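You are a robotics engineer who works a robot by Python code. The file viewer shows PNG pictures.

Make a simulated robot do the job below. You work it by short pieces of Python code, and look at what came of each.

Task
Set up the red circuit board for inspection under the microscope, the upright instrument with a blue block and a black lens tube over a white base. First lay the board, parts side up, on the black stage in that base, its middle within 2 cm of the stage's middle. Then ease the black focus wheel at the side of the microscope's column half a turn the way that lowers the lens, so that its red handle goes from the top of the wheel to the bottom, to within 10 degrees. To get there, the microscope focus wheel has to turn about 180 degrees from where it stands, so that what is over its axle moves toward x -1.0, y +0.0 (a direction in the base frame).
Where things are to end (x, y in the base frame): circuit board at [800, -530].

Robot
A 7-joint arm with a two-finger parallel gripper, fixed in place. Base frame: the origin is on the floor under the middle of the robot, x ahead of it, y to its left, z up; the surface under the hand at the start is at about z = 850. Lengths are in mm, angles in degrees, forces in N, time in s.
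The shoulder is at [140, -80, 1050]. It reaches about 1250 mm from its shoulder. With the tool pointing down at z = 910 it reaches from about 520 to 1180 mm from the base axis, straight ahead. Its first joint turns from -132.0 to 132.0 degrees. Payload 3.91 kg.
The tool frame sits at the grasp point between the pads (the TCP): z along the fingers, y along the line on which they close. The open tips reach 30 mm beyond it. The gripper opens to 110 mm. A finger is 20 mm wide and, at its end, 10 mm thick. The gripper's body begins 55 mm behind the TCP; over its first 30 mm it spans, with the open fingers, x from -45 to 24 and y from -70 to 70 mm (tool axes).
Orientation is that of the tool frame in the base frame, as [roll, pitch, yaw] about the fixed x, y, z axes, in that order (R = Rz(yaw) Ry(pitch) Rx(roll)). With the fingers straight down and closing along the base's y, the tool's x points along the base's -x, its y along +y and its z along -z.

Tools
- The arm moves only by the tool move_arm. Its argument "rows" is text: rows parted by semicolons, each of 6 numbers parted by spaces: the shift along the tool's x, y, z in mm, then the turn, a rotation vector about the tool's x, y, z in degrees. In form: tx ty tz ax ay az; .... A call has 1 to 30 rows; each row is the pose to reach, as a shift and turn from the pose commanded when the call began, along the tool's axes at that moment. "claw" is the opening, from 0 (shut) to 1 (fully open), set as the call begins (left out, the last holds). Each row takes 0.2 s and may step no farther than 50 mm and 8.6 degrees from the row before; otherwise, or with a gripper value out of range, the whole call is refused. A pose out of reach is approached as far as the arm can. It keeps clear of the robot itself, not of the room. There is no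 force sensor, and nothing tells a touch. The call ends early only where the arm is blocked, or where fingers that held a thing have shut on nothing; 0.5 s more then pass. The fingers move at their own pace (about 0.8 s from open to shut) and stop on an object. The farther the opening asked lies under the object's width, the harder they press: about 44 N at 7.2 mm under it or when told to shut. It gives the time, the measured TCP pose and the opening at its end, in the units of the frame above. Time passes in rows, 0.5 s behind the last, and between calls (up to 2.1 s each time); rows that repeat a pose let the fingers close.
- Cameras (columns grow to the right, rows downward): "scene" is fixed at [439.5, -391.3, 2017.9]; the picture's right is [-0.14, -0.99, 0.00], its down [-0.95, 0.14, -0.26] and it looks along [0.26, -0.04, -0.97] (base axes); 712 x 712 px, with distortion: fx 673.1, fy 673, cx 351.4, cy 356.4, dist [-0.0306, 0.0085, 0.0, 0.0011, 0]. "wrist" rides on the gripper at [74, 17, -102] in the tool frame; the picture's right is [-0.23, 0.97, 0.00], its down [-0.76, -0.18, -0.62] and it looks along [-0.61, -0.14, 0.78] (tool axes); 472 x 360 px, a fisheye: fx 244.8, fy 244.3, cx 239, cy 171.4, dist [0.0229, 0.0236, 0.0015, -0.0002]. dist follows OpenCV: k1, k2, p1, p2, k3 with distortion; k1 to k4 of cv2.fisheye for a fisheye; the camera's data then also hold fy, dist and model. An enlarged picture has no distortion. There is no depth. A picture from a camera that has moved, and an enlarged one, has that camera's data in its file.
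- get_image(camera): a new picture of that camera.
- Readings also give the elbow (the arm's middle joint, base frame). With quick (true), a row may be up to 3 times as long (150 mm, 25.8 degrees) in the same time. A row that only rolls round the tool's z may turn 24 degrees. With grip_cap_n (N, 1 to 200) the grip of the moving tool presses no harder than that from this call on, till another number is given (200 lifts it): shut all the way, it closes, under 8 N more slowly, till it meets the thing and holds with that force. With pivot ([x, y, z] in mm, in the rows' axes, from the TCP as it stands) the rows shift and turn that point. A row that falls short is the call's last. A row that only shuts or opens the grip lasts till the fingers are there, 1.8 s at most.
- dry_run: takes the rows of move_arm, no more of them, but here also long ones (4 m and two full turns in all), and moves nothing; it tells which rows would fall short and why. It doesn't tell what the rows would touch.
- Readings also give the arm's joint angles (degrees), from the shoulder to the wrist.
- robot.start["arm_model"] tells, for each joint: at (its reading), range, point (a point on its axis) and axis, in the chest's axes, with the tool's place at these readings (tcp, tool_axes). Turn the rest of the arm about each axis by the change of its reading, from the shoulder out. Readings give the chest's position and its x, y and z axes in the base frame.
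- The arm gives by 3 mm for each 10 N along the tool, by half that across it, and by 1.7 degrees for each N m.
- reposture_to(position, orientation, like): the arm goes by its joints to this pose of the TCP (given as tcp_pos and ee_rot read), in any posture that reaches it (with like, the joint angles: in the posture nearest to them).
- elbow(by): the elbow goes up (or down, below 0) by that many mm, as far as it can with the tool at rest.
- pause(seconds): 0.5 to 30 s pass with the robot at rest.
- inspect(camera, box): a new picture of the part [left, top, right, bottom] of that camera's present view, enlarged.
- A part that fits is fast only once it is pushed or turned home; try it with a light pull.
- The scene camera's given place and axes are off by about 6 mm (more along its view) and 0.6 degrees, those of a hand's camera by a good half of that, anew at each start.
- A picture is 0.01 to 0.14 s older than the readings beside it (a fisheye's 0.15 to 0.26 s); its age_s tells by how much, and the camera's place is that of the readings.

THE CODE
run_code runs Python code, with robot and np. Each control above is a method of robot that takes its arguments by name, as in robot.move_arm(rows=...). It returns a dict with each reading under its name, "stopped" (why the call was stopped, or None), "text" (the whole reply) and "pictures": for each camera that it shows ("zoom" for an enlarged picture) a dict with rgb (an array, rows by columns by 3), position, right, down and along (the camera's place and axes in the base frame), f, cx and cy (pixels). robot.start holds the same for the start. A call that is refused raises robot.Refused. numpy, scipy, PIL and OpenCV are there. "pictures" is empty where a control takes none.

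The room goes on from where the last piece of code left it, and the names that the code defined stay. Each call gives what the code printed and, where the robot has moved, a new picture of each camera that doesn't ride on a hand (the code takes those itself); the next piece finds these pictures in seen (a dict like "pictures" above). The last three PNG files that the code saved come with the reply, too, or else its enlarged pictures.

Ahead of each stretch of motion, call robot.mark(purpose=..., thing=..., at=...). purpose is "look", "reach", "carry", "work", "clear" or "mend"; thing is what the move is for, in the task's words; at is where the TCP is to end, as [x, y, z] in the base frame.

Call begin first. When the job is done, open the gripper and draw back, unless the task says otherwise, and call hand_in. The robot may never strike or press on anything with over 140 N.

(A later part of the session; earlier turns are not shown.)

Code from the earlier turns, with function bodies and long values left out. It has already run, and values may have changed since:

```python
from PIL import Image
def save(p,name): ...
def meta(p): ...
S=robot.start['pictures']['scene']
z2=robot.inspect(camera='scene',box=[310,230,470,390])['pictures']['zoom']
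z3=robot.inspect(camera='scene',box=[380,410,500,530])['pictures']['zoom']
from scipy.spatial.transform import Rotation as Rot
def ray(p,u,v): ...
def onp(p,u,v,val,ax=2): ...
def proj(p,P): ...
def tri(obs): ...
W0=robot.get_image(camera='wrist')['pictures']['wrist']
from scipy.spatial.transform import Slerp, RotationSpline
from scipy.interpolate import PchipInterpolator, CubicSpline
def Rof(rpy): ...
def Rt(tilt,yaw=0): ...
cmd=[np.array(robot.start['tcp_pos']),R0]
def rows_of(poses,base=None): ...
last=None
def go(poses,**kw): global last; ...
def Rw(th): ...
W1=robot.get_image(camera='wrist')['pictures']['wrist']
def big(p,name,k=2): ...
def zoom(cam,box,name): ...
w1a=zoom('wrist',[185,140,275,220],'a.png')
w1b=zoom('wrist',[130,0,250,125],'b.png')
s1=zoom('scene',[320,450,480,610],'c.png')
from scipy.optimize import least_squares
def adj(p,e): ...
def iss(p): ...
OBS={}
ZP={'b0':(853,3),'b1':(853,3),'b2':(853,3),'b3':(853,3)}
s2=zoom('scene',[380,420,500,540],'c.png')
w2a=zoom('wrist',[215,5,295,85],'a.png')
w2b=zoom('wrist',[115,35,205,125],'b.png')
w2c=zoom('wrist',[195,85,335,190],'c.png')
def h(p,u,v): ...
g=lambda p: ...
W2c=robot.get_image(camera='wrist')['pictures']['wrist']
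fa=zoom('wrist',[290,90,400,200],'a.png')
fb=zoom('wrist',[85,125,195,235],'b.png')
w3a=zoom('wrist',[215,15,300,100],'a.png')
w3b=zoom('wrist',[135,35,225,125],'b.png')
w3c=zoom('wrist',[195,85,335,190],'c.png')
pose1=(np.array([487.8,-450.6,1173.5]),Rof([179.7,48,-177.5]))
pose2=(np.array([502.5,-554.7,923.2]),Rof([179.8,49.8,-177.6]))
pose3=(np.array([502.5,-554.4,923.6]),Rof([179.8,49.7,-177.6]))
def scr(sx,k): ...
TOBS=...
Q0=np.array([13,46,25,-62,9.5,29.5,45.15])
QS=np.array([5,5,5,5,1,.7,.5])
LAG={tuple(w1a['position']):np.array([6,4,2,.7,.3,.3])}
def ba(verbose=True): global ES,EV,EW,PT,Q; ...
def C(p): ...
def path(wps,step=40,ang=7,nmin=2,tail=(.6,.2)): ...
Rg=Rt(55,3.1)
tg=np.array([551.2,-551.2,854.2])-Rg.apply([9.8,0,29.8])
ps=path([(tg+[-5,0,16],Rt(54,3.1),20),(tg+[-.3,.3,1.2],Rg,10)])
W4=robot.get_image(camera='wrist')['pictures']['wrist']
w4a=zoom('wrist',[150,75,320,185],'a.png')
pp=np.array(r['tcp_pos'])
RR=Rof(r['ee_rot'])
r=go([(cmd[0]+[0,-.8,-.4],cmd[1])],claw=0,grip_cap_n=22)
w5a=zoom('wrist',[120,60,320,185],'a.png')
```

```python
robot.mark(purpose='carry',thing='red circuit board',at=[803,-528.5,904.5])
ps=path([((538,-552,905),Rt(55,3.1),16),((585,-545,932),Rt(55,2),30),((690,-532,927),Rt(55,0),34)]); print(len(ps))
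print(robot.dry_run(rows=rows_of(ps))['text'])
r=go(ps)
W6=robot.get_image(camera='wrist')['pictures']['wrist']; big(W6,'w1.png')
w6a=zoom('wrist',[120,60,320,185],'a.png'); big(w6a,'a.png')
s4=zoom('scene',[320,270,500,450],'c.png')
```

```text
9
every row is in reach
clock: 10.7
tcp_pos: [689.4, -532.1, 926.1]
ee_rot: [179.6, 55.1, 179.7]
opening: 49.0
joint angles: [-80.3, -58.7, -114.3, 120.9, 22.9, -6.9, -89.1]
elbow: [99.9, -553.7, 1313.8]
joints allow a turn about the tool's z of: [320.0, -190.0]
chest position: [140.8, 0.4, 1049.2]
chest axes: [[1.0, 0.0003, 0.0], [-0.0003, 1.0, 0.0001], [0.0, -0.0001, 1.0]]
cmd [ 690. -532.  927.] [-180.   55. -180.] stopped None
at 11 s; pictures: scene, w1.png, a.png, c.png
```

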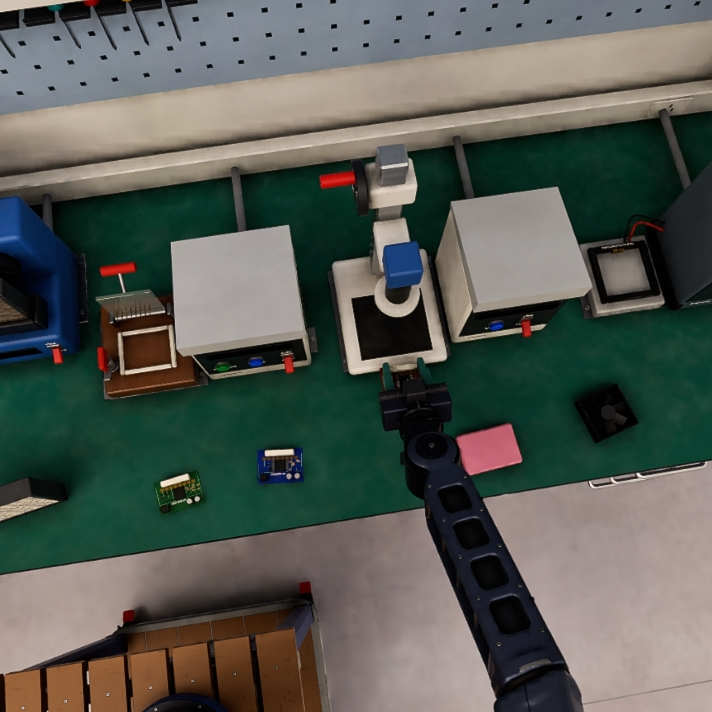

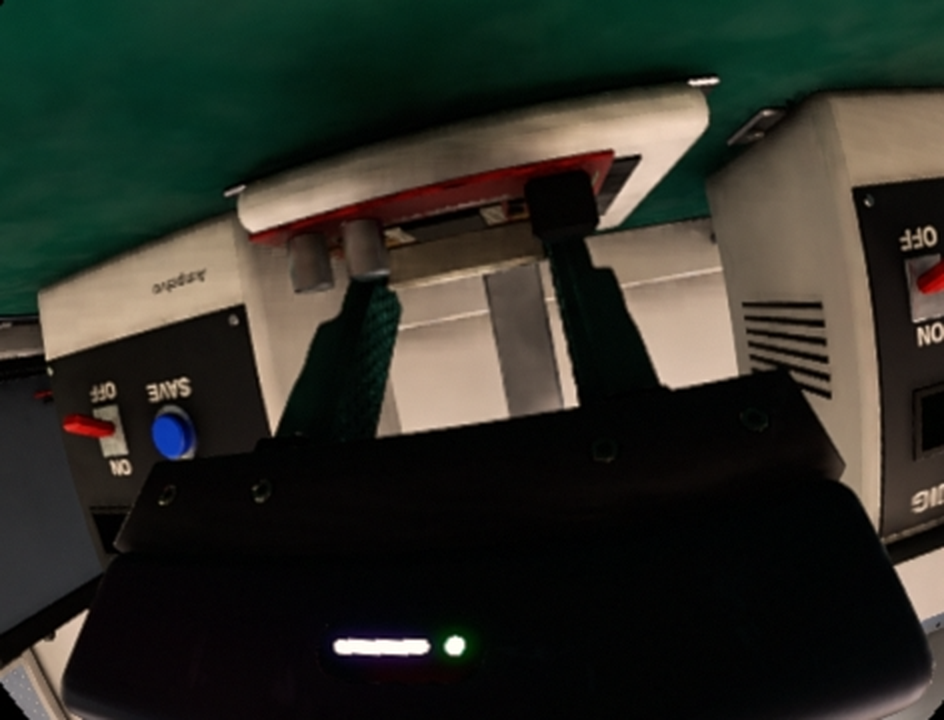

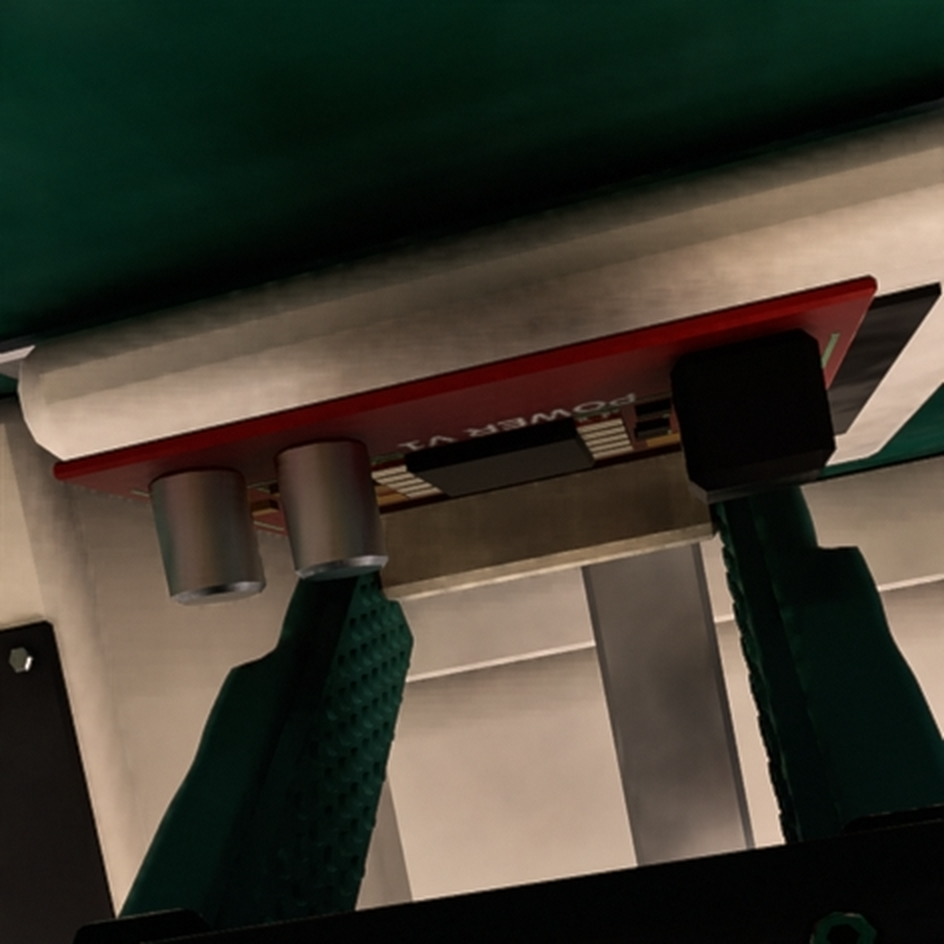

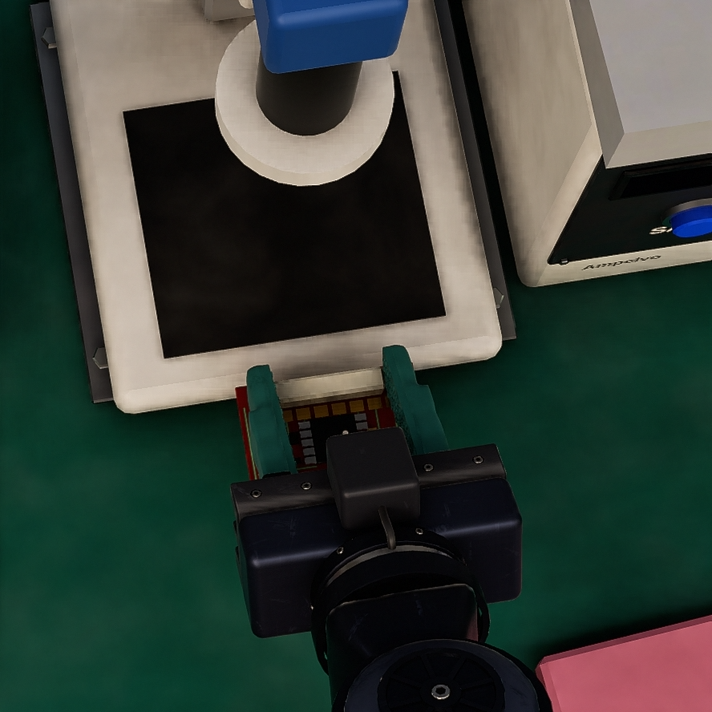

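```python
rf=onp(C(w1b),292,397,765,0); print('ring front bottom',rf,onp(C(z2),395,386,rf[2]))
ps=path([((770,-529,917),Rt(55,0),28),((799,-528.5,910),Rt(55,0),16),((803,-528.5,904.8),Rt(55,0),5)])
print(len(ps),[round(float(-(r_.inv().apply(rf-p_))[0]-45),1) for p_,r_ in ps])
r=go(ps)
W7=robot.get_image(camera='wrist')['pictures']['wrist']; big(W7,'w1.png')
w7a=zoom('wrist',[120,60,320,185],'a.png'); big(w7a,'a.png')
s4=zoom('scene',[320,250,500,430],'c.png')
```

```text
ring front bottom [ 765.  -521.3 1019.4] [ 764.6 -526.6 1019.4]
8 [65.6, 51.5, 40.4, 32.0, 25.8, 25.5, 26.5, 27.1]
clock: 12.8
tcp_pos: [802.2, -526.9, 906.5]
ee_rot: [180.0, 55.1, -179.9]
opening: 49.0
joint angles: [-94.1, -60.9, -119.2, 110.5, 25.8, -8.2, -88.2]
elbow: [214.3, -557.4, 1293.7]
joints allow a turn about the tool's z of: [320.0, -190.0]
chest position: [140.7, 0.5, 1049.2]
chest axes: [[1.0, 0.0003, 0.0002], [-0.0003, 1.0, 0.0], [-0.0002, 0.0, 1.0]]
cmd [ 803.  -528.5  904.8] [180.  55. 180.] stopped None
at 13 s; pictures: scene, w1.png, a.png, c.png
```

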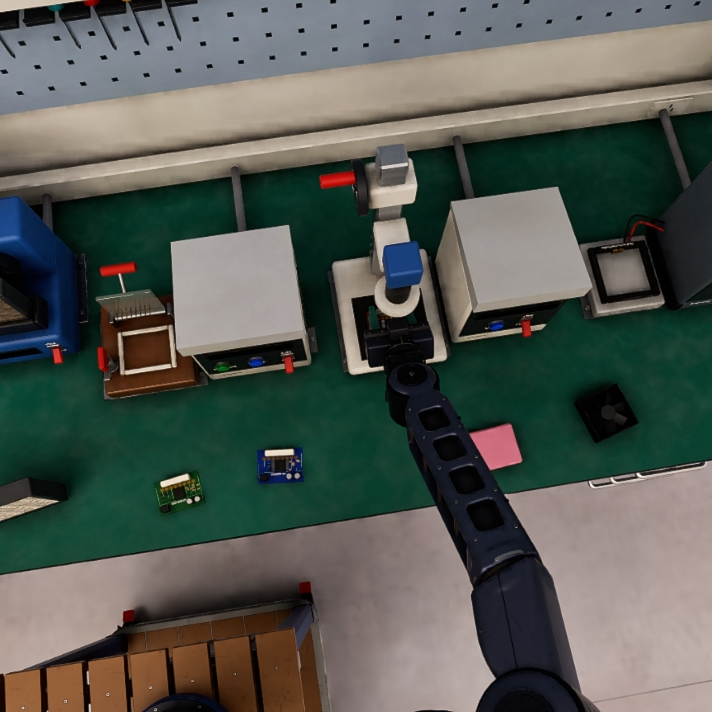

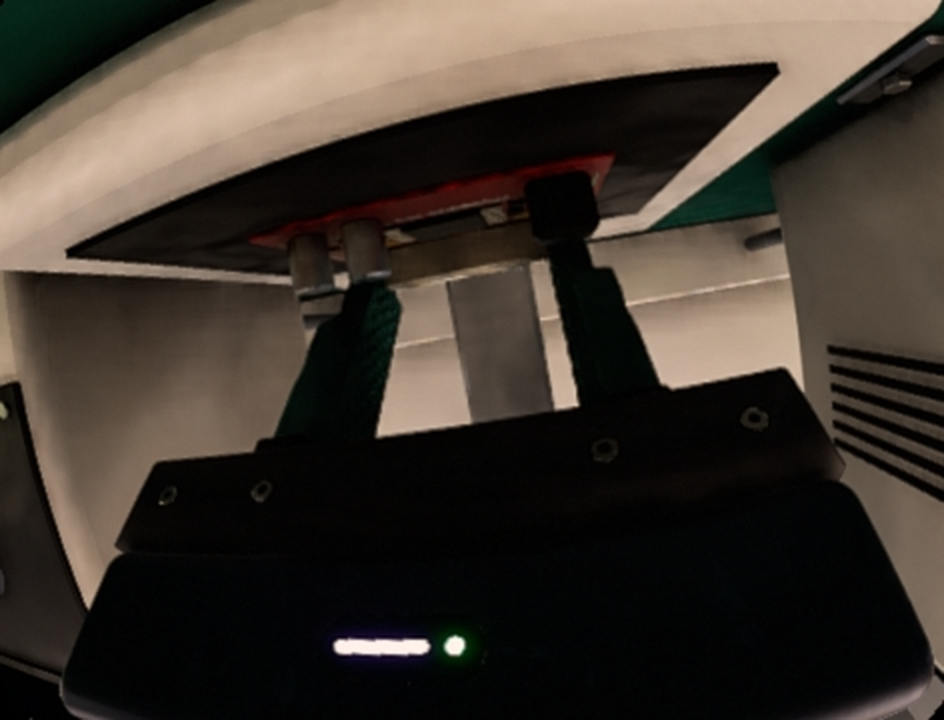

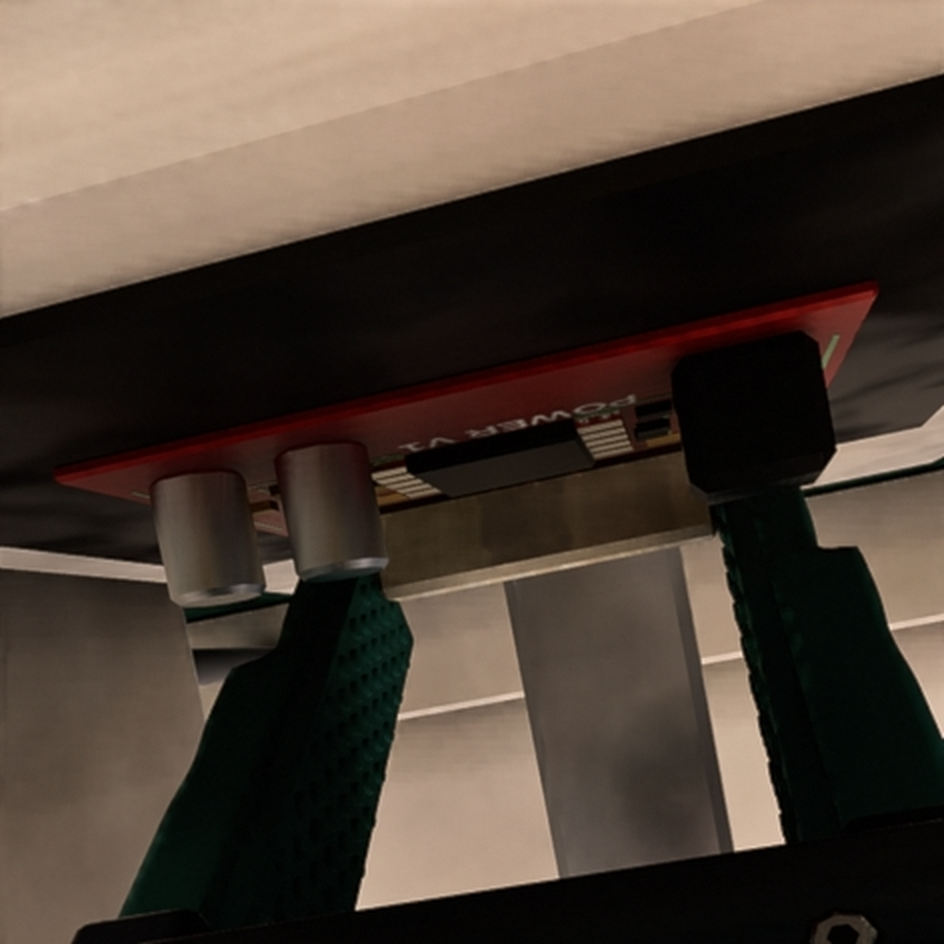

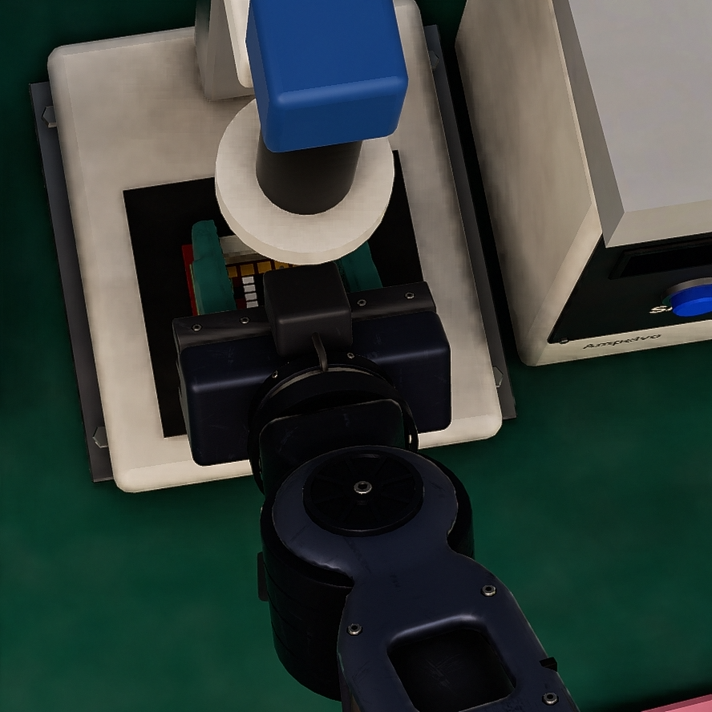

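```python
robot.mark(purpose='clear',thing='red circuit board',at=[700,-520,985])
r=go([(cmd[0]+[0,0,1.5],cmd[1])],claw=0.6)
w8a=zoom('wrist',[120,60,320,185],'a.png'); big(w8a,'a.png')
print('wheel top/bot',onp(C(w1a),310,344,914.6,0),onp(C(w1a),279,164,914.6,0))
print('box corner',tri([(C(S),304,330),h(C(W1),563,266)]),tri([(C(S),177,348),h(C(W1),786,222)]))
print('box foot',onp(C(S),310,366,850),onp(C(S),208,379,850))
for z in (1030,1060): print([onp(C(S),*uv,z) for uv in [(171,241),(289,225),(304,330),(177,348)]])
print('wall',onp(C(S),300,160,850),onp(C(S),300,62,1000))
z7=zoom('scene',[150,190,350,390],'b.png')
```

```text
clock: 13.4
tcp_pos: [804.0, -527.0, 904.9]
ee_rot: [180.0, 55.1, -179.9]
opening: 66.0
joint angles: [-94.1, -61.0, -119.2, 110.5, 25.7, -8.3, -88.2]
elbow: [216.0, -557.9, 1295.6]
joints allow a turn about the tool's z of: [320.0, -190.0]
chest position: [140.9, 0.4, 1049.2]
chest axes: [[1.0, 0.0003, -0.0001], [-0.0003, 1.0, 0.0001], [0.0001, -0.0001, 1.0]]
cmd [ 803.  -528.5  906.3] [180.  55. 180.] stopped None
wheel top/bot [ 914.6 -484.6 1213.1] [ 914.6 -485.  1132.8]
box corner (array([ 735.6, -384.9, 1111.7]), [np.float64(8.7), np.float64(8.7)]) (array([ 739.1, -192. , 1102.8]), [np.float64(1.4), np.float64(1.4)])
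box foot [ 751.6 -372.3  850. ] [ 755.3 -186.   850. ]
[array([ 946.2, -179.7, 1030. ]), array([ 945.2, -374.1, 1030. ]), array([ 761.8, -374.5, 1030. ]), array([ 762.5, -174.7, 1030. ])]
[array([ 930.8, -186.1, 1060. ]), array([ 929.8, -374.7, 1060. ]), array([ 751.8, -375.2, 1060. ]), array([ 752.6, -181.4, 1060. ])]
wall [1176.6 -409.7  850. ] [1284.9 -434.4 1000. ]
at 13 s; pictures: scene, a.png, b.png
```

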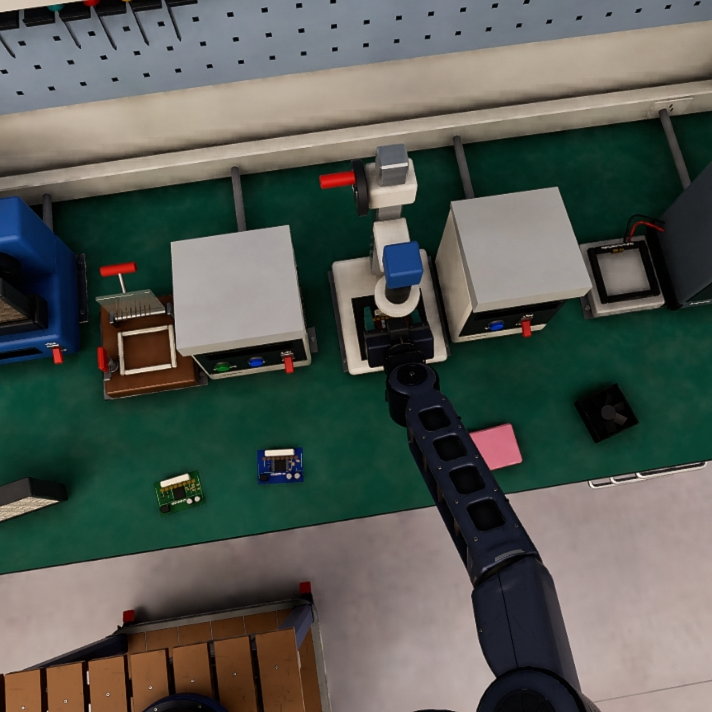

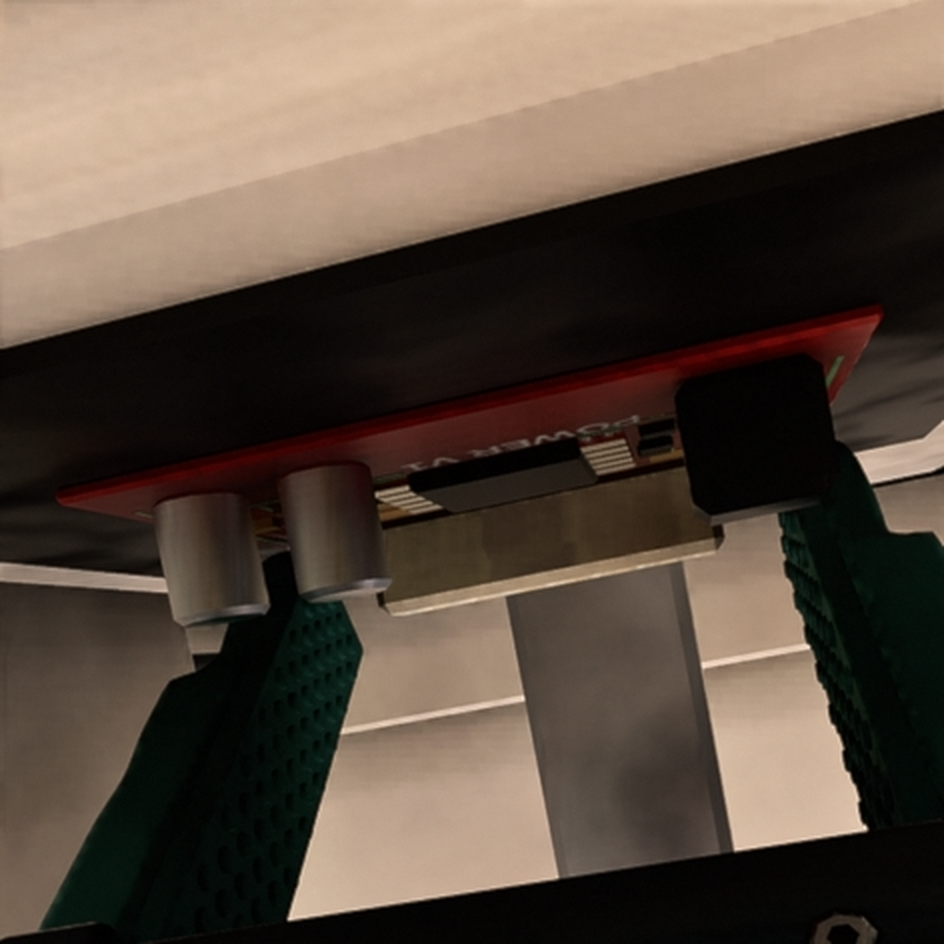

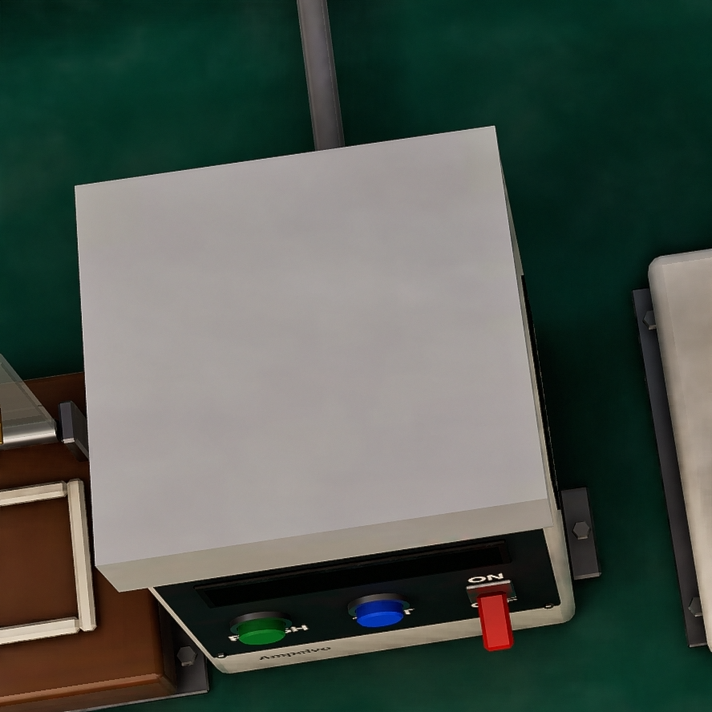

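```python
def crop(p,box,name,k=6): Image.fromarray(p['rgb']).crop(box).resize(((box[2]-box[0])*k,(box[3]-box[1])*k),Image.BICUBIC).save(name)
crop(W1,(250,0,410,150),'a.png'); crop(W0,(125,115,245,235),'b.png')
print(tri([(C(z7),495,126),h(C(W1),563,266)]),tri([(C(z7),75,186),h(C(W1),742,240)]))
print(tri([(C(z7),96,566),h(C(W0),400,359)]),tri([(C(z7),96,566),h(C(W1),786,222)]),tri([(C(z7),547,499),h(C(W0),301,374)]))
for z in (1040,1070,1100):
    P=[onp(C(z7),*uv,z) for uv in [(75,186),(495,126),(547,499),(96,566)]]
    print(z,np.array(P).round().tolist(),((proj(C(W1),P)-[250,0]+.5)*6).round().tolist(),((proj(C(W0),P)-[125,115]+.5)*6).round().tolist())
```

```text
(array([ 923.8, -374.2, 1071.9]), [np.float64(0.6), np.float64(0.6)]) (array([ 909.4, -173.8, 1080.3]), [np.float64(18.7), np.float64(18.7)])
(array([ 734.4, -191.7, 1109.9]), [np.float64(0.3), np.float64(0.3)]) (array([ 738. , -191.8, 1103. ]), [np.float64(2.1), np.float64(2.1)]) (array([ 772.8, -366.7, 1036.2]), [np.float64(14.2), np.float64(14.2)])
1040 [[939.0, -181.0, 1040.0], [940.0, -374.0, 1040.0], [759.0, -374.0, 1040.0], [758.0, -176.0, 1040.0]] [[617.0, 664.0], [171.0, 733.0], [203.0, 564.0], [821.0, 485.0]] [[631.0, 612.0], [266.0, 660.0], [102.0, 394.0], [531.0, 313.0]]
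1070 [[924.0, -188.0, 1070.0], [925.0, -375.0, 1070.0], [749.0, -375.0, 1070.0], [748.0, -183.0, 1070.0]] [[633.0, 724.0], [186.0, 796.0], [226.0, 651.0], [846.0, 566.0]] [[607.0, 642.0], [240.0, 688.0], [69.0, 423.0], [500.0, 344.0]]
1100 [[908.0, -194.0, 1100.0], [909.0, -375.0, 1100.0], [739.0, -375.0, 1100.0], [738.0, -189.0, 1100.0]] [[650.0, 789.0], [202.0, 864.0], [250.0, 746.0], [871.0, 655.0]] [[580.0, 674.0], [211.0, 717.0], [33.0, 455.0], [465.0, 378.0]]
at 13 s; pictures: a.png, b.png
```

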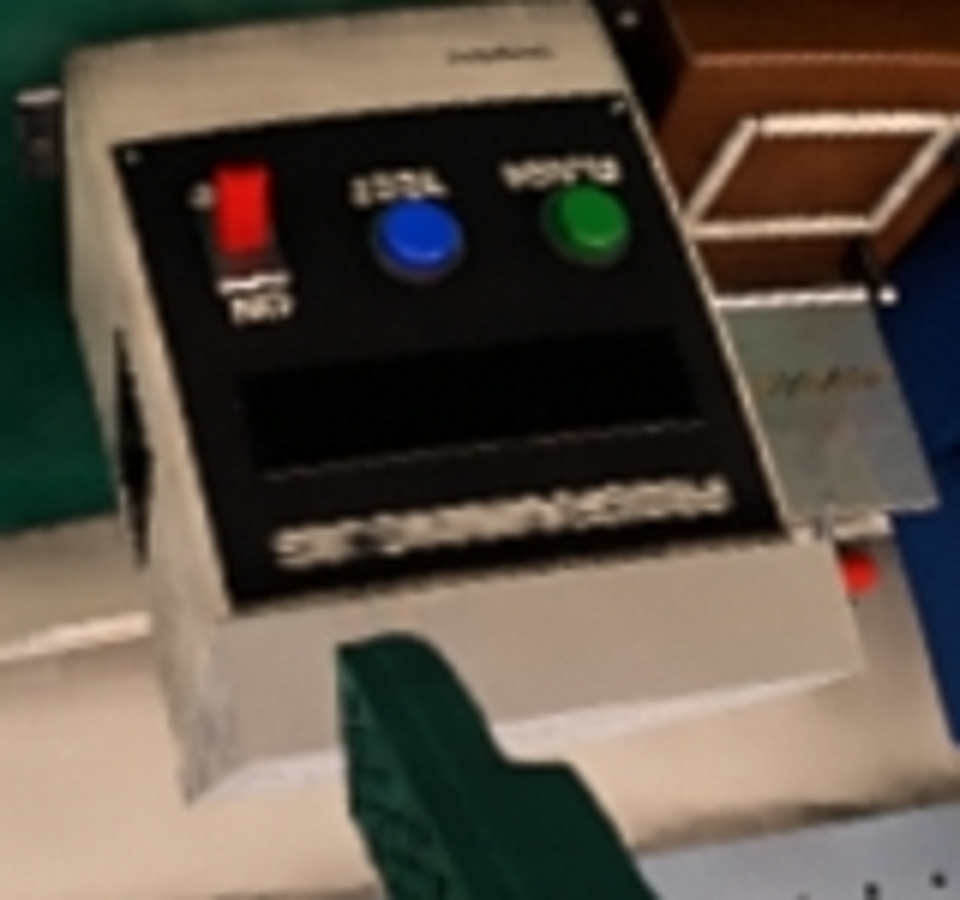

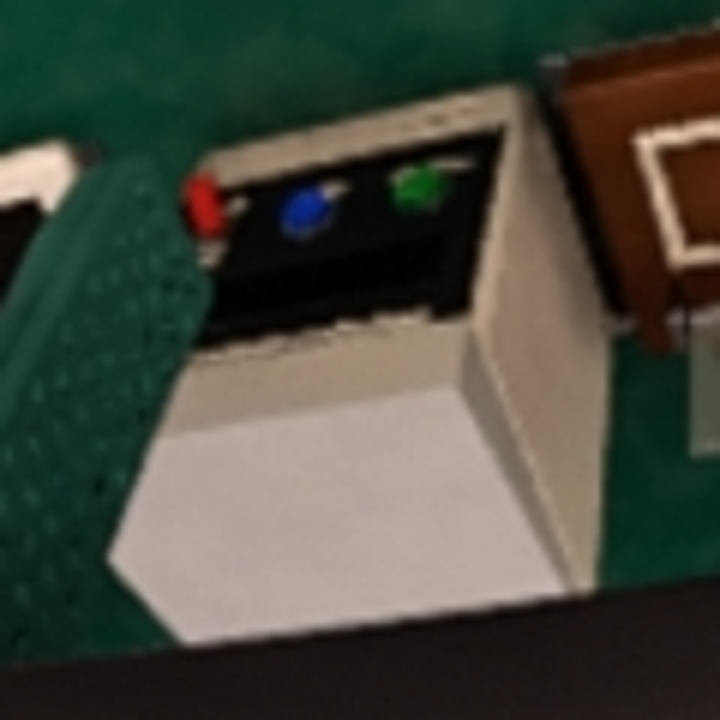

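```python
def Rw(th):  # tool z along -y; th=0: tool x down; th grows with the wheel's turn
    return Rt(90,-90)*Rot.from_euler('z',th,degrees=True)
print(Rw(0).as_matrix(),Rw(90).as_matrix())
def boxpts(lo,hi,n=5): return np.array(np.meshgrid(*[np.linspace(a,b,n) for a,b in zip(lo,hi)])).reshape(3,-1).T
def hand(op):
    o=op/2
    return {'fing':np.vstack([boxpts([-11,o,-55],[11,o+15,30]),boxpts([-11,-o-15,-55],[11,-o,30])]),
      'body':np.vstack([boxpts([-24,-70,-85],[24,70,-55]),boxpts([-30,-60,-115],[30,60,-70]),boxpts([-45,-20,-100],[0,20,-55])]),
      'cam':boxpts([54,-5,-125],[96,39,-80]),
      'wrist':np.array([[58*np.cos(a),58*np.sin(a),z] for a in np.linspace(0,6.28,16) for z in (-135,-170,-205,-250)])}
def dbox(P,lo,hi): return np.linalg.norm(np.maximum(0,np.maximum(np.array(lo)-P,P-np.array(hi))),axis=1)
def dslope(P):
    top=1108-(np.clip(P[:,0],735,925)-735)*35/190
    Q_=P.copy(); Q_[:,2]-=top; return dbox(Q_,[733,-377,-300],[927,-185,0])
OB={'boxL':dslope,'head':lambda P:dbox(P,[764,-567,1017],[900,-493,1035]),'tube':lambda P:dbox(P,[774,-557,1017],[900,-503,1185]),
    'col':lambda P:dbox(P,[880,-567,850],[950,-493,1260]),'handle':lambda P:dbox(P,[905,-478,1194],[924,-429,1213]),'wheel':lambda P:dbox(P,[874,-492,1132],[955,-477,1214]),
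    'board':lambda P:dbox(P,[772,-570,870],[790,-490,892]),'boxR':lambda P:dbox(P,[733,-830,850],[927,-635,1110]),'sw':lambda P:dbox(P,[720,-350,900],[760,-190,980])}
def clear(ps,op):
    for p_,r_ in ps:
        best=sorted((float(f(p_+r_.apply(H)).min().round()),a,b) for a,H in hand(op).items() for b,f in OB.items())
        print(p_,best[:2])
AX=np.array([914.6,0,1173.0])
keep=list(cmd)
psA=path([((780,-528.5,926),Rt(55,0),16),((700,-522,985),Rt(56,0),40)],tail=(.6,)); clear(psA,66)
cmd[:]=list(psA[-1])
sl=Slerp([0,1],Rot.concatenate([cmd[1],Rw(42)]))
psB=path([((680,-490,1090),sl(.14)),((715,-430,1200),sl(.45)),((820,-385,1222),sl(.8)),((914.6,-385,1180),sl(1))],step=44,ang=8)
print(len(psB)); clear(psB,100)
cmd[:]=keep
print(robot.dry_run(rows=rows_of(psA[-1:]+psB+[(AX+[0,-460,0],Rw(a)) for a in (42,102,162,222,235)]))['text'])
```

```text
[[ 0.  1.  0.]
 [ 0.  0. -1.]
 [-1.  0. -0.]] [[ 1.  0.  0.]
 [ 0. -0. -1.]
 [-0.  1. -0.]]
[ 800.4 -528.5  909. ] [(12.0, 'fing', 'board'), (23.0, 'body', 'head')]
[ 789.9 -528.5  917.9] [(12.0, 'fing', 'board'), (21.0, 'body', 'head')]
[ 775.1 -528.4  929.9] [(12.0, 'fing', 'board'), (20.0, 'body', 'head')]
[ 752.3 -526.9  947.1] [(29.0, 'fing', 'board'), (31.0, 'body', 'head')]
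[ 721.5 -524.   969.5] [(52.0, 'fing', 'head'), (58.0, 'fing', 'tube')]
[ 700. -522.  985.] [(52.0, 'fing', 'head'), (58.0, 'fing', 'tube')]
17
[ 693.8 -516.1 1007.3] [(44.0, 'fing', 'head'), (54.0, 'fing', 'boxR')]
[ 684.3 -504.2 1049.2] [(55.0, 'fing', 'head'), (65.0, 'fing', 'tube')]
[ 680.1 -492.  1085.1] [(58.0, 'fing', 'boxL'), (74.0, 'fing', 'tube')]
[ 681.7 -478.9 1116.1] [(47.0, 'fing', 'boxL'), (77.0, 'fing', 'tube')]
[ 687.6 -465.  1146.2] [(45.0, 'fing', 'boxL'), (78.0, 'fing', 'tube')]
[ 696.5 -451.1 1172.4] [(63.0, 'fing', 'boxL'), (76.0, 'fing', 'tube')]
[ 707.1 -438.1 1191.9] [(72.0, 'fing', 'tube'), (76.0, 'cam', 'boxL')]
[ 718.4 -426.9 1202.1] [(52.0, 'cam', 'boxL'), (70.0, 'fing', 'tube')]
[ 733.3 -415.3 1208.8] [(33.0, 'cam', 'boxL'), (66.0, 'fing', 'tube')]
[ 752.2 -403.8 1214.4] [(24.0, 'cam', 'boxL'), (64.0, 'fing', 'tube')]
[ 774.2 -393.9 1218.6] [(27.0, 'cam', 'boxL'), (65.0, 'fing', 'tube')]
[ 798.3 -387.1 1221.2] [(37.0, 'cam', 'boxL'), (60.0, 'wrist', 'boxL')]
[ 823.6 -385.  1221.9] [(47.0, 'cam', 'boxL'), (47.0, 'fing', 'handle')]
[ 852.7 -385.  1213.6] [(32.0, 'fing', 'handle'), (50.0, 'cam', 'boxL')]
[ 886.  -385.  1196.6] [(22.0, 'fing', 'handle'), (45.0, 'body', 'boxL')]
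[ 907.3 -385.  1184.2] [(24.0, 'fing', 'handle'), (37.0, 'body', 'boxL')]
[ 914.6 -385.  1180. ] [(26.0, 'fing', 'handle'), (34.0, 'body', 'boxL')]
would fall short: row 17, 18, 19, 21, 22, 23 (row 17: joint 1, 6 at its end (1 is at the shoulder); short by 18.0 mm and 3.0 degrees; another posture of the arm reaches the last pose)
at 13 s; pictures: scene
```

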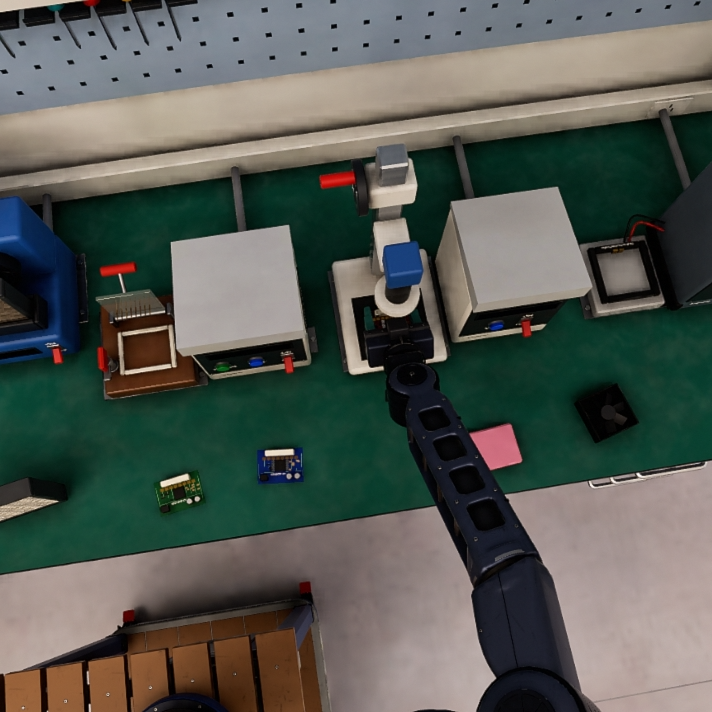

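```python
AM=robot.start['arm_model']; CH=np.array([140.8,0.5,1049.2])
def fk(q):
    R=np.eye(3); t=np.zeros(3); J=[]
    for i in range(7):
        a=np.array(AM['axis'][i]); a=a/np.linalg.norm(a); p=np.array(AM['point'][i]); J.append(R@p+t+CH)
        Ri=Rot.from_rotvec(a*np.radians(q[i]-AM['at'][i])).as_matrix(); t=t+R@(p-Ri@p); R=R@Ri
    return R@np.array(AM['tcp'])+t+CH, Rot.from_matrix(R@np.array(AM['tool_axes']).T), np.array(J)
qn=np.array(last['joint angles']); a=fk(qn); print(a[0],a[1].as_euler('xyz',degrees=True),a[2][3])
LO,HI=np.array(AM['range']).T
def ik(p,r,q0,w=1e-3,fix=None):
    def f(q):
        a,b,_=fk(q); return np.r_[a-p,3*(r.inv()*b).as_rotvec(degrees=True),w*(q-q0),[] if fix is None else [q[fix[0]]-fix[1]]]
    s=least_squares(f,np.clip(q0,LO+.1,HI-.1),bounds=(LO,HI)); return s.x,np.linalg.norm(s.fun[:6])
for j3 in (-90,-60,-30,0,30,60):
    for q0 in ([15,45,j3,80,-90,90,-180+10],[15,45,j3,80,90,-90,0],[15,45,j3,80,90,90,0],[15,45,j3,80,-90,-90,0]):
        q,e=ik(AX+[0,-460,0],Rw(42),np.array(q0,float),fix=(2,j3))
        if e<1: print(q,fk(q)[2][3])
fin=[((820,-385,1235),sl(.8)),((914.6,-385,1180),sl(1))]+[(AX+[0,-460,0],Rw(a)) for a in (42,102,162,222)]
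for via,t in [((715,-400,1280),.45),((715,-350,1330),.45),((700,-300,1400),.45),((680,-330,1280),.6),((650,-330,1330),.7),((700,-250,1300),.3)]:
    print(via,t,robot.dry_run(rows=rows_of(psA[-1:]+[((680,-480,1100),sl(.14)),(via,sl(t))]+fin))['text'])
```

```text
[ 802.7 -527.   904.7] [-180.    55.1  180. ] [ 214.1 -559.  1292.6]
[-30.4  76.5 -88.4  89.3 164.  -31.4 -45.1] [ 617.1  148.4 1174.2]
[-30.4  77.9 -90.   89.3 -11.8  31.1 131.7] [ 619.4  149.8 1162.3]
[-30.4  76.5 -88.4  89.3 164.  -31.4 -45.1] [ 617.1  148.4 1174.2]
[-23.6  54.4 -60.   89.3 116.8 -47.7 -15.3] [ 571.1   66.3 1346. ]
[-23.6  54.4 -60.   89.3 116.8 -47.7 -15.3] [ 571.1   66.3 1346. ]
[-23.6  54.4 -60.   89.3 116.8 -47.7 -15.3] [ 571.1   66.3 1346. ]
[ -7.2  42.1 -30.   89.3  95.7 -65.6  -9.1] [ 531.7  -52.2 1424.7]
[ -7.2  42.1 -30.   89.3  95.7 -65.6  -9.1] [ 531.7  -52.2 1424.7]
[ -7.2  42.1 -30.   89.3  95.7 -65.6  -9.1] [ 531.7  -52.2 1424.7]
[ 12.8  38.6   0.   89.3  82.1 -80.   -9.4] [ 503.7 -161.7 1444.3]
[ 12.8  38.6  -0.   89.3  82.1 -80.   -9.4] [ 503.7 -161.7 1444.3]
[ 12.8  38.6   0.   89.3  82.1 -80.   -9.4] [ 503.7 -161.7 1444.3]
[ 32.8  42.1  30.   89.3  68.6 -93.9 -13.1] [ 481.7 -272.5 1424.8]
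[ 32.8  42.1  30.   89.3  68.6 -93.9 -13.1] [ 481.7 -272.6 1424.8]
[  49.1   54.4   60.    89.3   48.9 -109.8  -22.9] [ 466.2 -396.5 1346.2]
[  49.1   54.4   60.    89.3   48.9 -109.8  -22.9] [ 466.2 -396.5 1346.2]
(715, -400, 1280) 0.45 every row is in reach
(715, -350, 1330) 0.45 every row is in reach
(700, -300, 1400) 0.45 every row is in reach
(680, -330, 1280) 0.6 every row is in reach
(650, -330, 1330) 0.7 every row is in reach
(700, -250, 1300) 0.3 every row is in reach
at 13 s; pictures: scene
```

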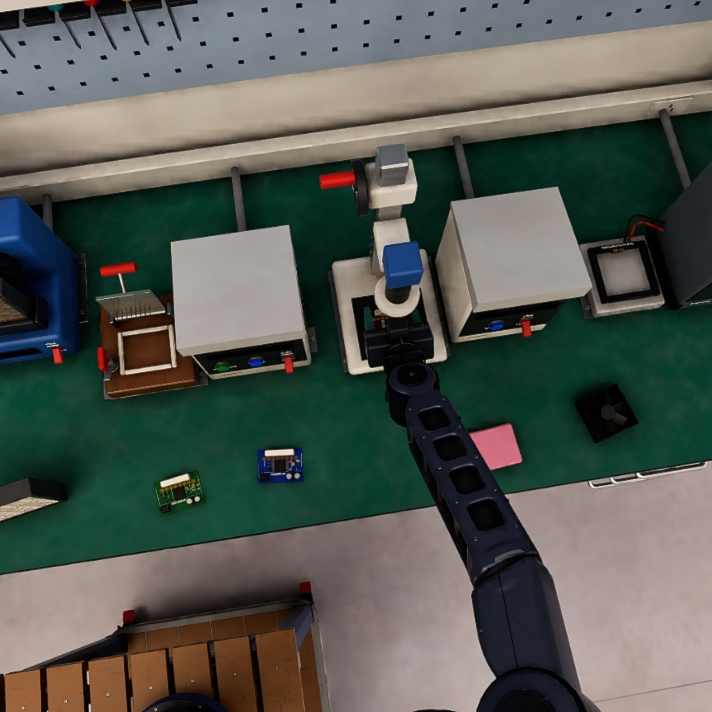

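```python
r=go(psA)
s5=zoom('scene',[330,270,460,400],'a.png')
keep=list(cmd)
cands={}
for via,t in [((715,-420,1230),.45),((715,-410,1255),.45),((715,-400,1280),.45),((700,-385,1280),.5),((690,-360,1290),.55),((680,-330,1290),.6),((700,-350,1330),.5)]:
    ps=path([((680,-485,1100),sl(.14)),(via,sl(t)),((820,-375,1245),sl(.83)),((914.6,-385,1180),sl(1))],step=46,ang=8)
    cands[via]=ps
    print(via,t,len(ps),robot.dry_run(rows=rows_of(ps+[(AX+[0,-460,0],Rw(a)) for a in (42,102,162,222)]))['text'])
```

```text
clock: 15.3
tcp_pos: [699.9, -521.4, 985.0]
ee_rot: [-179.7, 55.7, -179.9]
opening: 66.0
joint angles: [-80.2, -52.4, -111.9, 120.9, 24.9, -4.4, -85.2]
elbow: [111.4, -519.3, 1368.5]
joints allow a turn about the tool's z of: [320.0, -200.0]
chest position: [140.8, 0.4, 1049.2]
chest axes: [[1.0, 0.0003, 0.0], [-0.0003, 1.0, 0.0001], [0.0, -0.0001, 1.0]]
cmd [ 700. -522.  985.] [180.  56. 180.] stopped None
(715, -420, 1230) 0.45 17 would fall short: row 16, 17, 18, 20, 21 (row 16: joint 1, 6 at its end (1 is at the shoulder); short by 22.0 mm and 3.0 degrees; another posture of the arm reaches the last pose)
(715, -410, 1255) 0.45 18 would fall short: row 17, 18, 19, 21, 22 (row 17: joint 1, 6 at its end (1 is at the shoulder); short by 21.0 mm and 3.0 degrees; another posture of the arm reaches the last pose)
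(715, -400, 1280) 0.45 20 every row is in reach
(700, -385, 1280) 0.5 18 every row is in reach
(690, -360, 1290) 0.55 18 every row is in reach
(680, -330, 1290) 0.6 20 every row is in reach
(700, -350, 1330) 0.5 21 every row is in reach
at 15 s; pictures: scene, a.png
```

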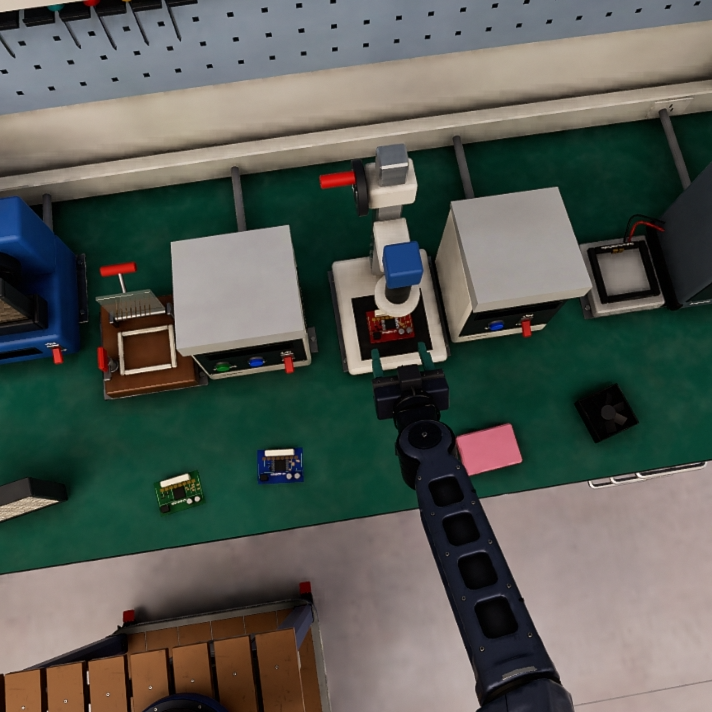

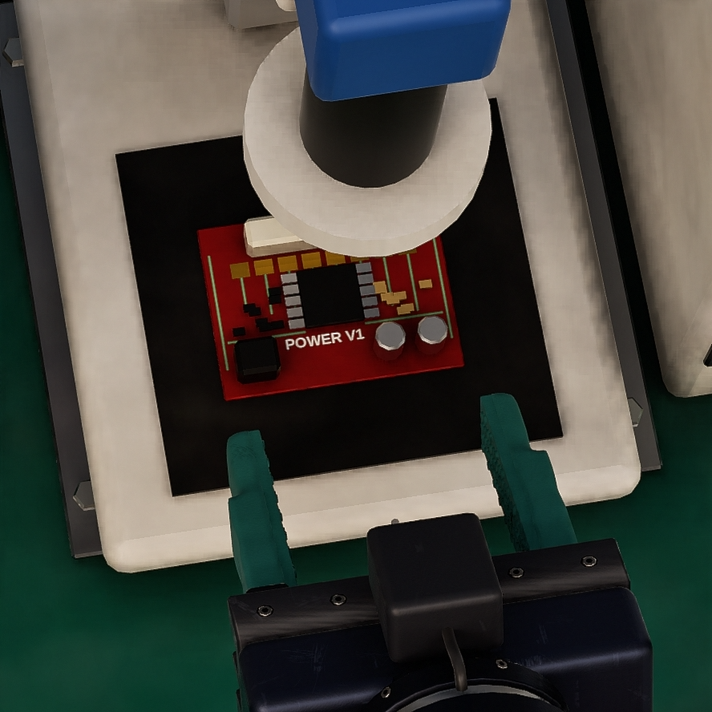

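```python
print('board middle',(onp(C(s5),198,230,877)+onp(C(s5),464,365,877))/2)
ps=cands[(690,-360,1290)]; clear(ps,100)
robot.mark(purpose='reach',thing='microscope focus wheel',at=[914.6,-460,1173])
r=go(ps,claw=0.91)
W9=robot.get_image(camera='wrist')['pictures']['wrist']; big(W9,'w1.png')
s6=zoom('scene',[200,90,420,310],'a.png')
```

```text
board middle [ 799.8 -527.2  877. ]
[ 695.2 -516.6 1006. ] [(44.0, 'fing', 'head'), (53.0, 'fing', 'boxR')]
[ 686.2 -504.7 1046.8] [(53.0, 'fing', 'head'), (62.0, 'fing', 'tube')]
[ 680.6 -491.2 1085. ] [(57.0, 'fing', 'boxL'), (72.0, 'fing', 'tube')]
[ 680.1 -474.9 1121. ] [(43.0, 'fing', 'boxL'), (78.0, 'fing', 'tube')]
[ 680.6 -452.1 1160.4] [(44.0, 'fing', 'boxL'), (83.0, 'fing', 'tube')]
[ 681.7 -425.9 1200.4] [(80.0, 'fing', 'boxL'), (91.0, 'fing', 'tube')]
[ 683.2 -400.  1237.2] [(111.0, 'fing', 'tube'), (119.0, 'fing', 'boxL')]
[ 685.2 -378.  1266.8] [(125.0, 'cam', 'boxL'), (133.0, 'fing', 'tube')]
[ 687.8 -363.6 1285.5] [(127.0, 'cam', 'boxL'), (151.0, 'fing', 'tube')]
[ 691.6 -360.1 1289.7] [(121.0, 'cam', 'boxL'), (155.0, 'fing', 'tube')]
[ 710.5 -362.2 1284.6] [(103.0, 'cam', 'boxL'), (143.0, 'fing', 'tube')]
[ 743.2 -366.  1274.3] [(80.0, 'cam', 'boxL'), (119.0, 'fing', 'tube')]
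[ 781.8 -370.6 1260.7] [(75.0, 'cam', 'boxL'), (97.0, 'fing', 'tube')]
[ 818.3 -374.8 1245.8] [(71.0, 'cam', 'boxL'), (71.0, 'fing', 'handle')]
[ 851.4 -378.4 1227.2] [(46.0, 'fing', 'handle'), (64.0, 'cam', 'boxL')]
[ 886.1 -382.1 1202.4] [(26.0, 'fing', 'handle'), (51.0, 'body', 'boxL')]
[ 907.4 -384.3 1185.7] [(25.0, 'fing', 'handle'), (38.0, 'body', 'boxL')]
[ 914.6 -385.  1180. ] [(26.0, 'fing', 'handle'), (34.0, 'body', 'boxL')]
clock: 21.2
tcp_pos: [915.1, -384.8, 1179.5]
ee_rot: [89.8, 48.1, 0.0]
opening: 100.0
joint angles: [-20.6, 44.2, -42.2, 91.4, 105.0, -63.4, -11.3]
elbow: [527.1, 33.0, 1414.7]
joints allow a turn about the tool's z of: [210.0, -160.0]
chest position: [140.9, 0.5, 1049.2]
chest axes: [[1.0, 0.0003, -0.0001], [-0.0003, 1.0, 0.0], [0.0001, 0.0, 1.0]]
cmd [ 914.6 -385.  1180. ] [90. 48.  0.] stopped None
at 21 s; pictures: scene, w1.png, a.png
```

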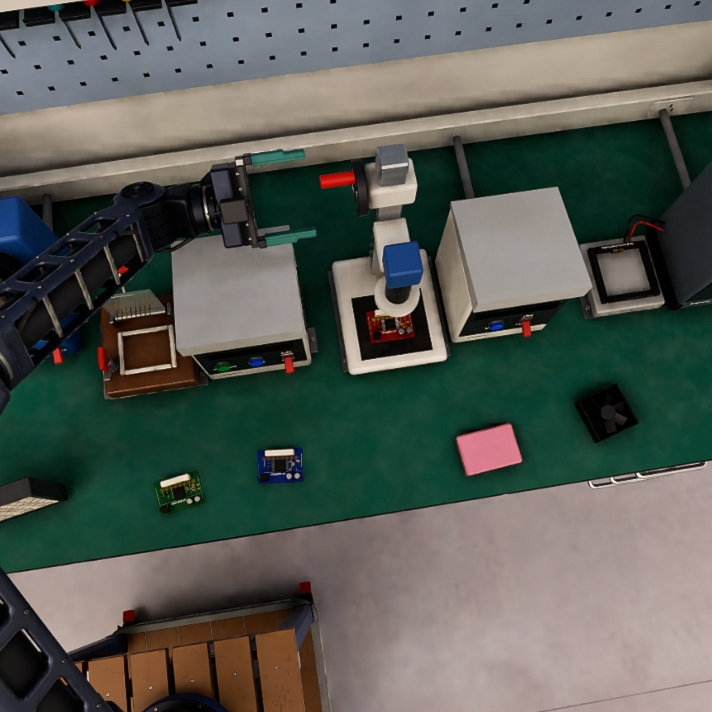

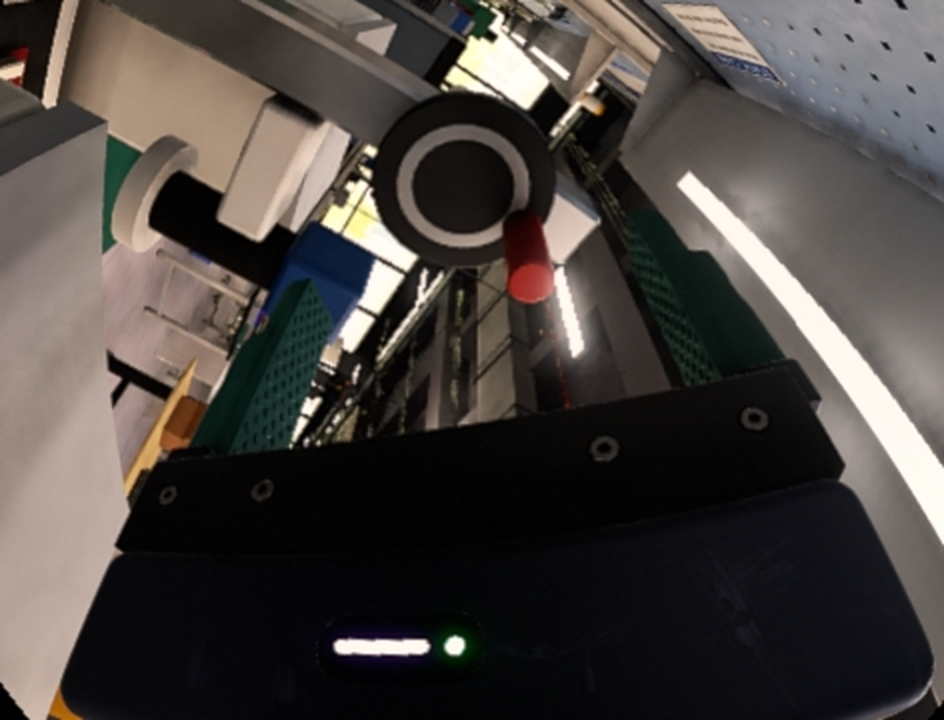

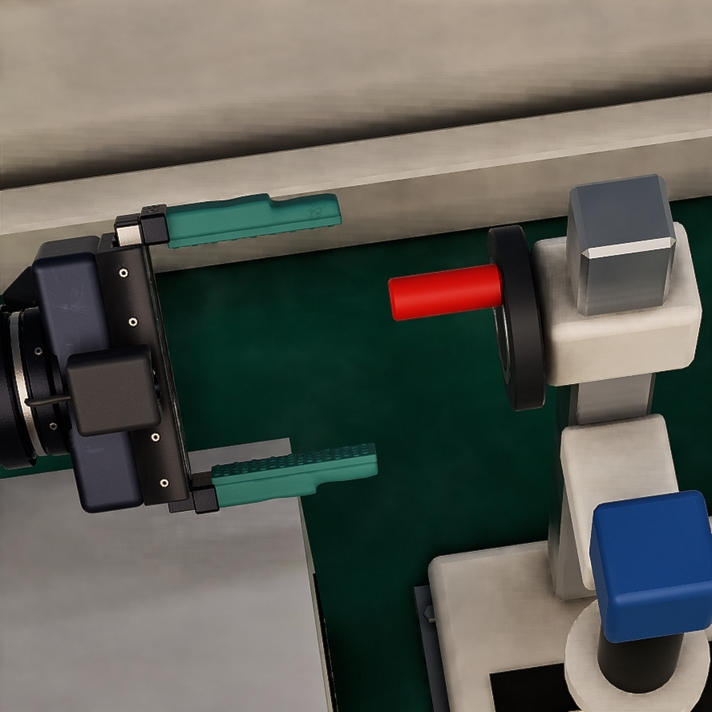

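```python
r=robot.pause(seconds=0.5); print(r['text'])
w9=zoom('wrist',[175,35,305,165],'b.png'); big(w9,'b.png')
s7=zoom('scene',[215,120,385,290],'a.png')
pose9=(np.array(r['tcp_pos']),Rof(r['ee_rot']))
print(proj(C(w9),[PT['htip'],PT['hroot'],[914.6,-477,1173]])*2+.5)
```

```text
clock: 21.8
tcp_pos: [915.1, -384.8, 1179.9]
ee_rot: [89.8, 48.1, -0.1]
opening: 100.0
joint angles: [-20.6, 44.2, -42.2, 91.3, 105.0, -63.4, -11.4]
elbow: [527.1, 33.0, 1414.7]
chest position: [140.9, 0.5, 1049.2]
chest axes: [[1.0, 0.0003, -0.0001], [-0.0003, 1.0, 0.0], [0.0001, 0.0, 1.0]]
[[610.6 796.5]
 [586.7 608.6]
 [392.  476.5]]
at 22 s; pictures: scene, b.png, a.png
```

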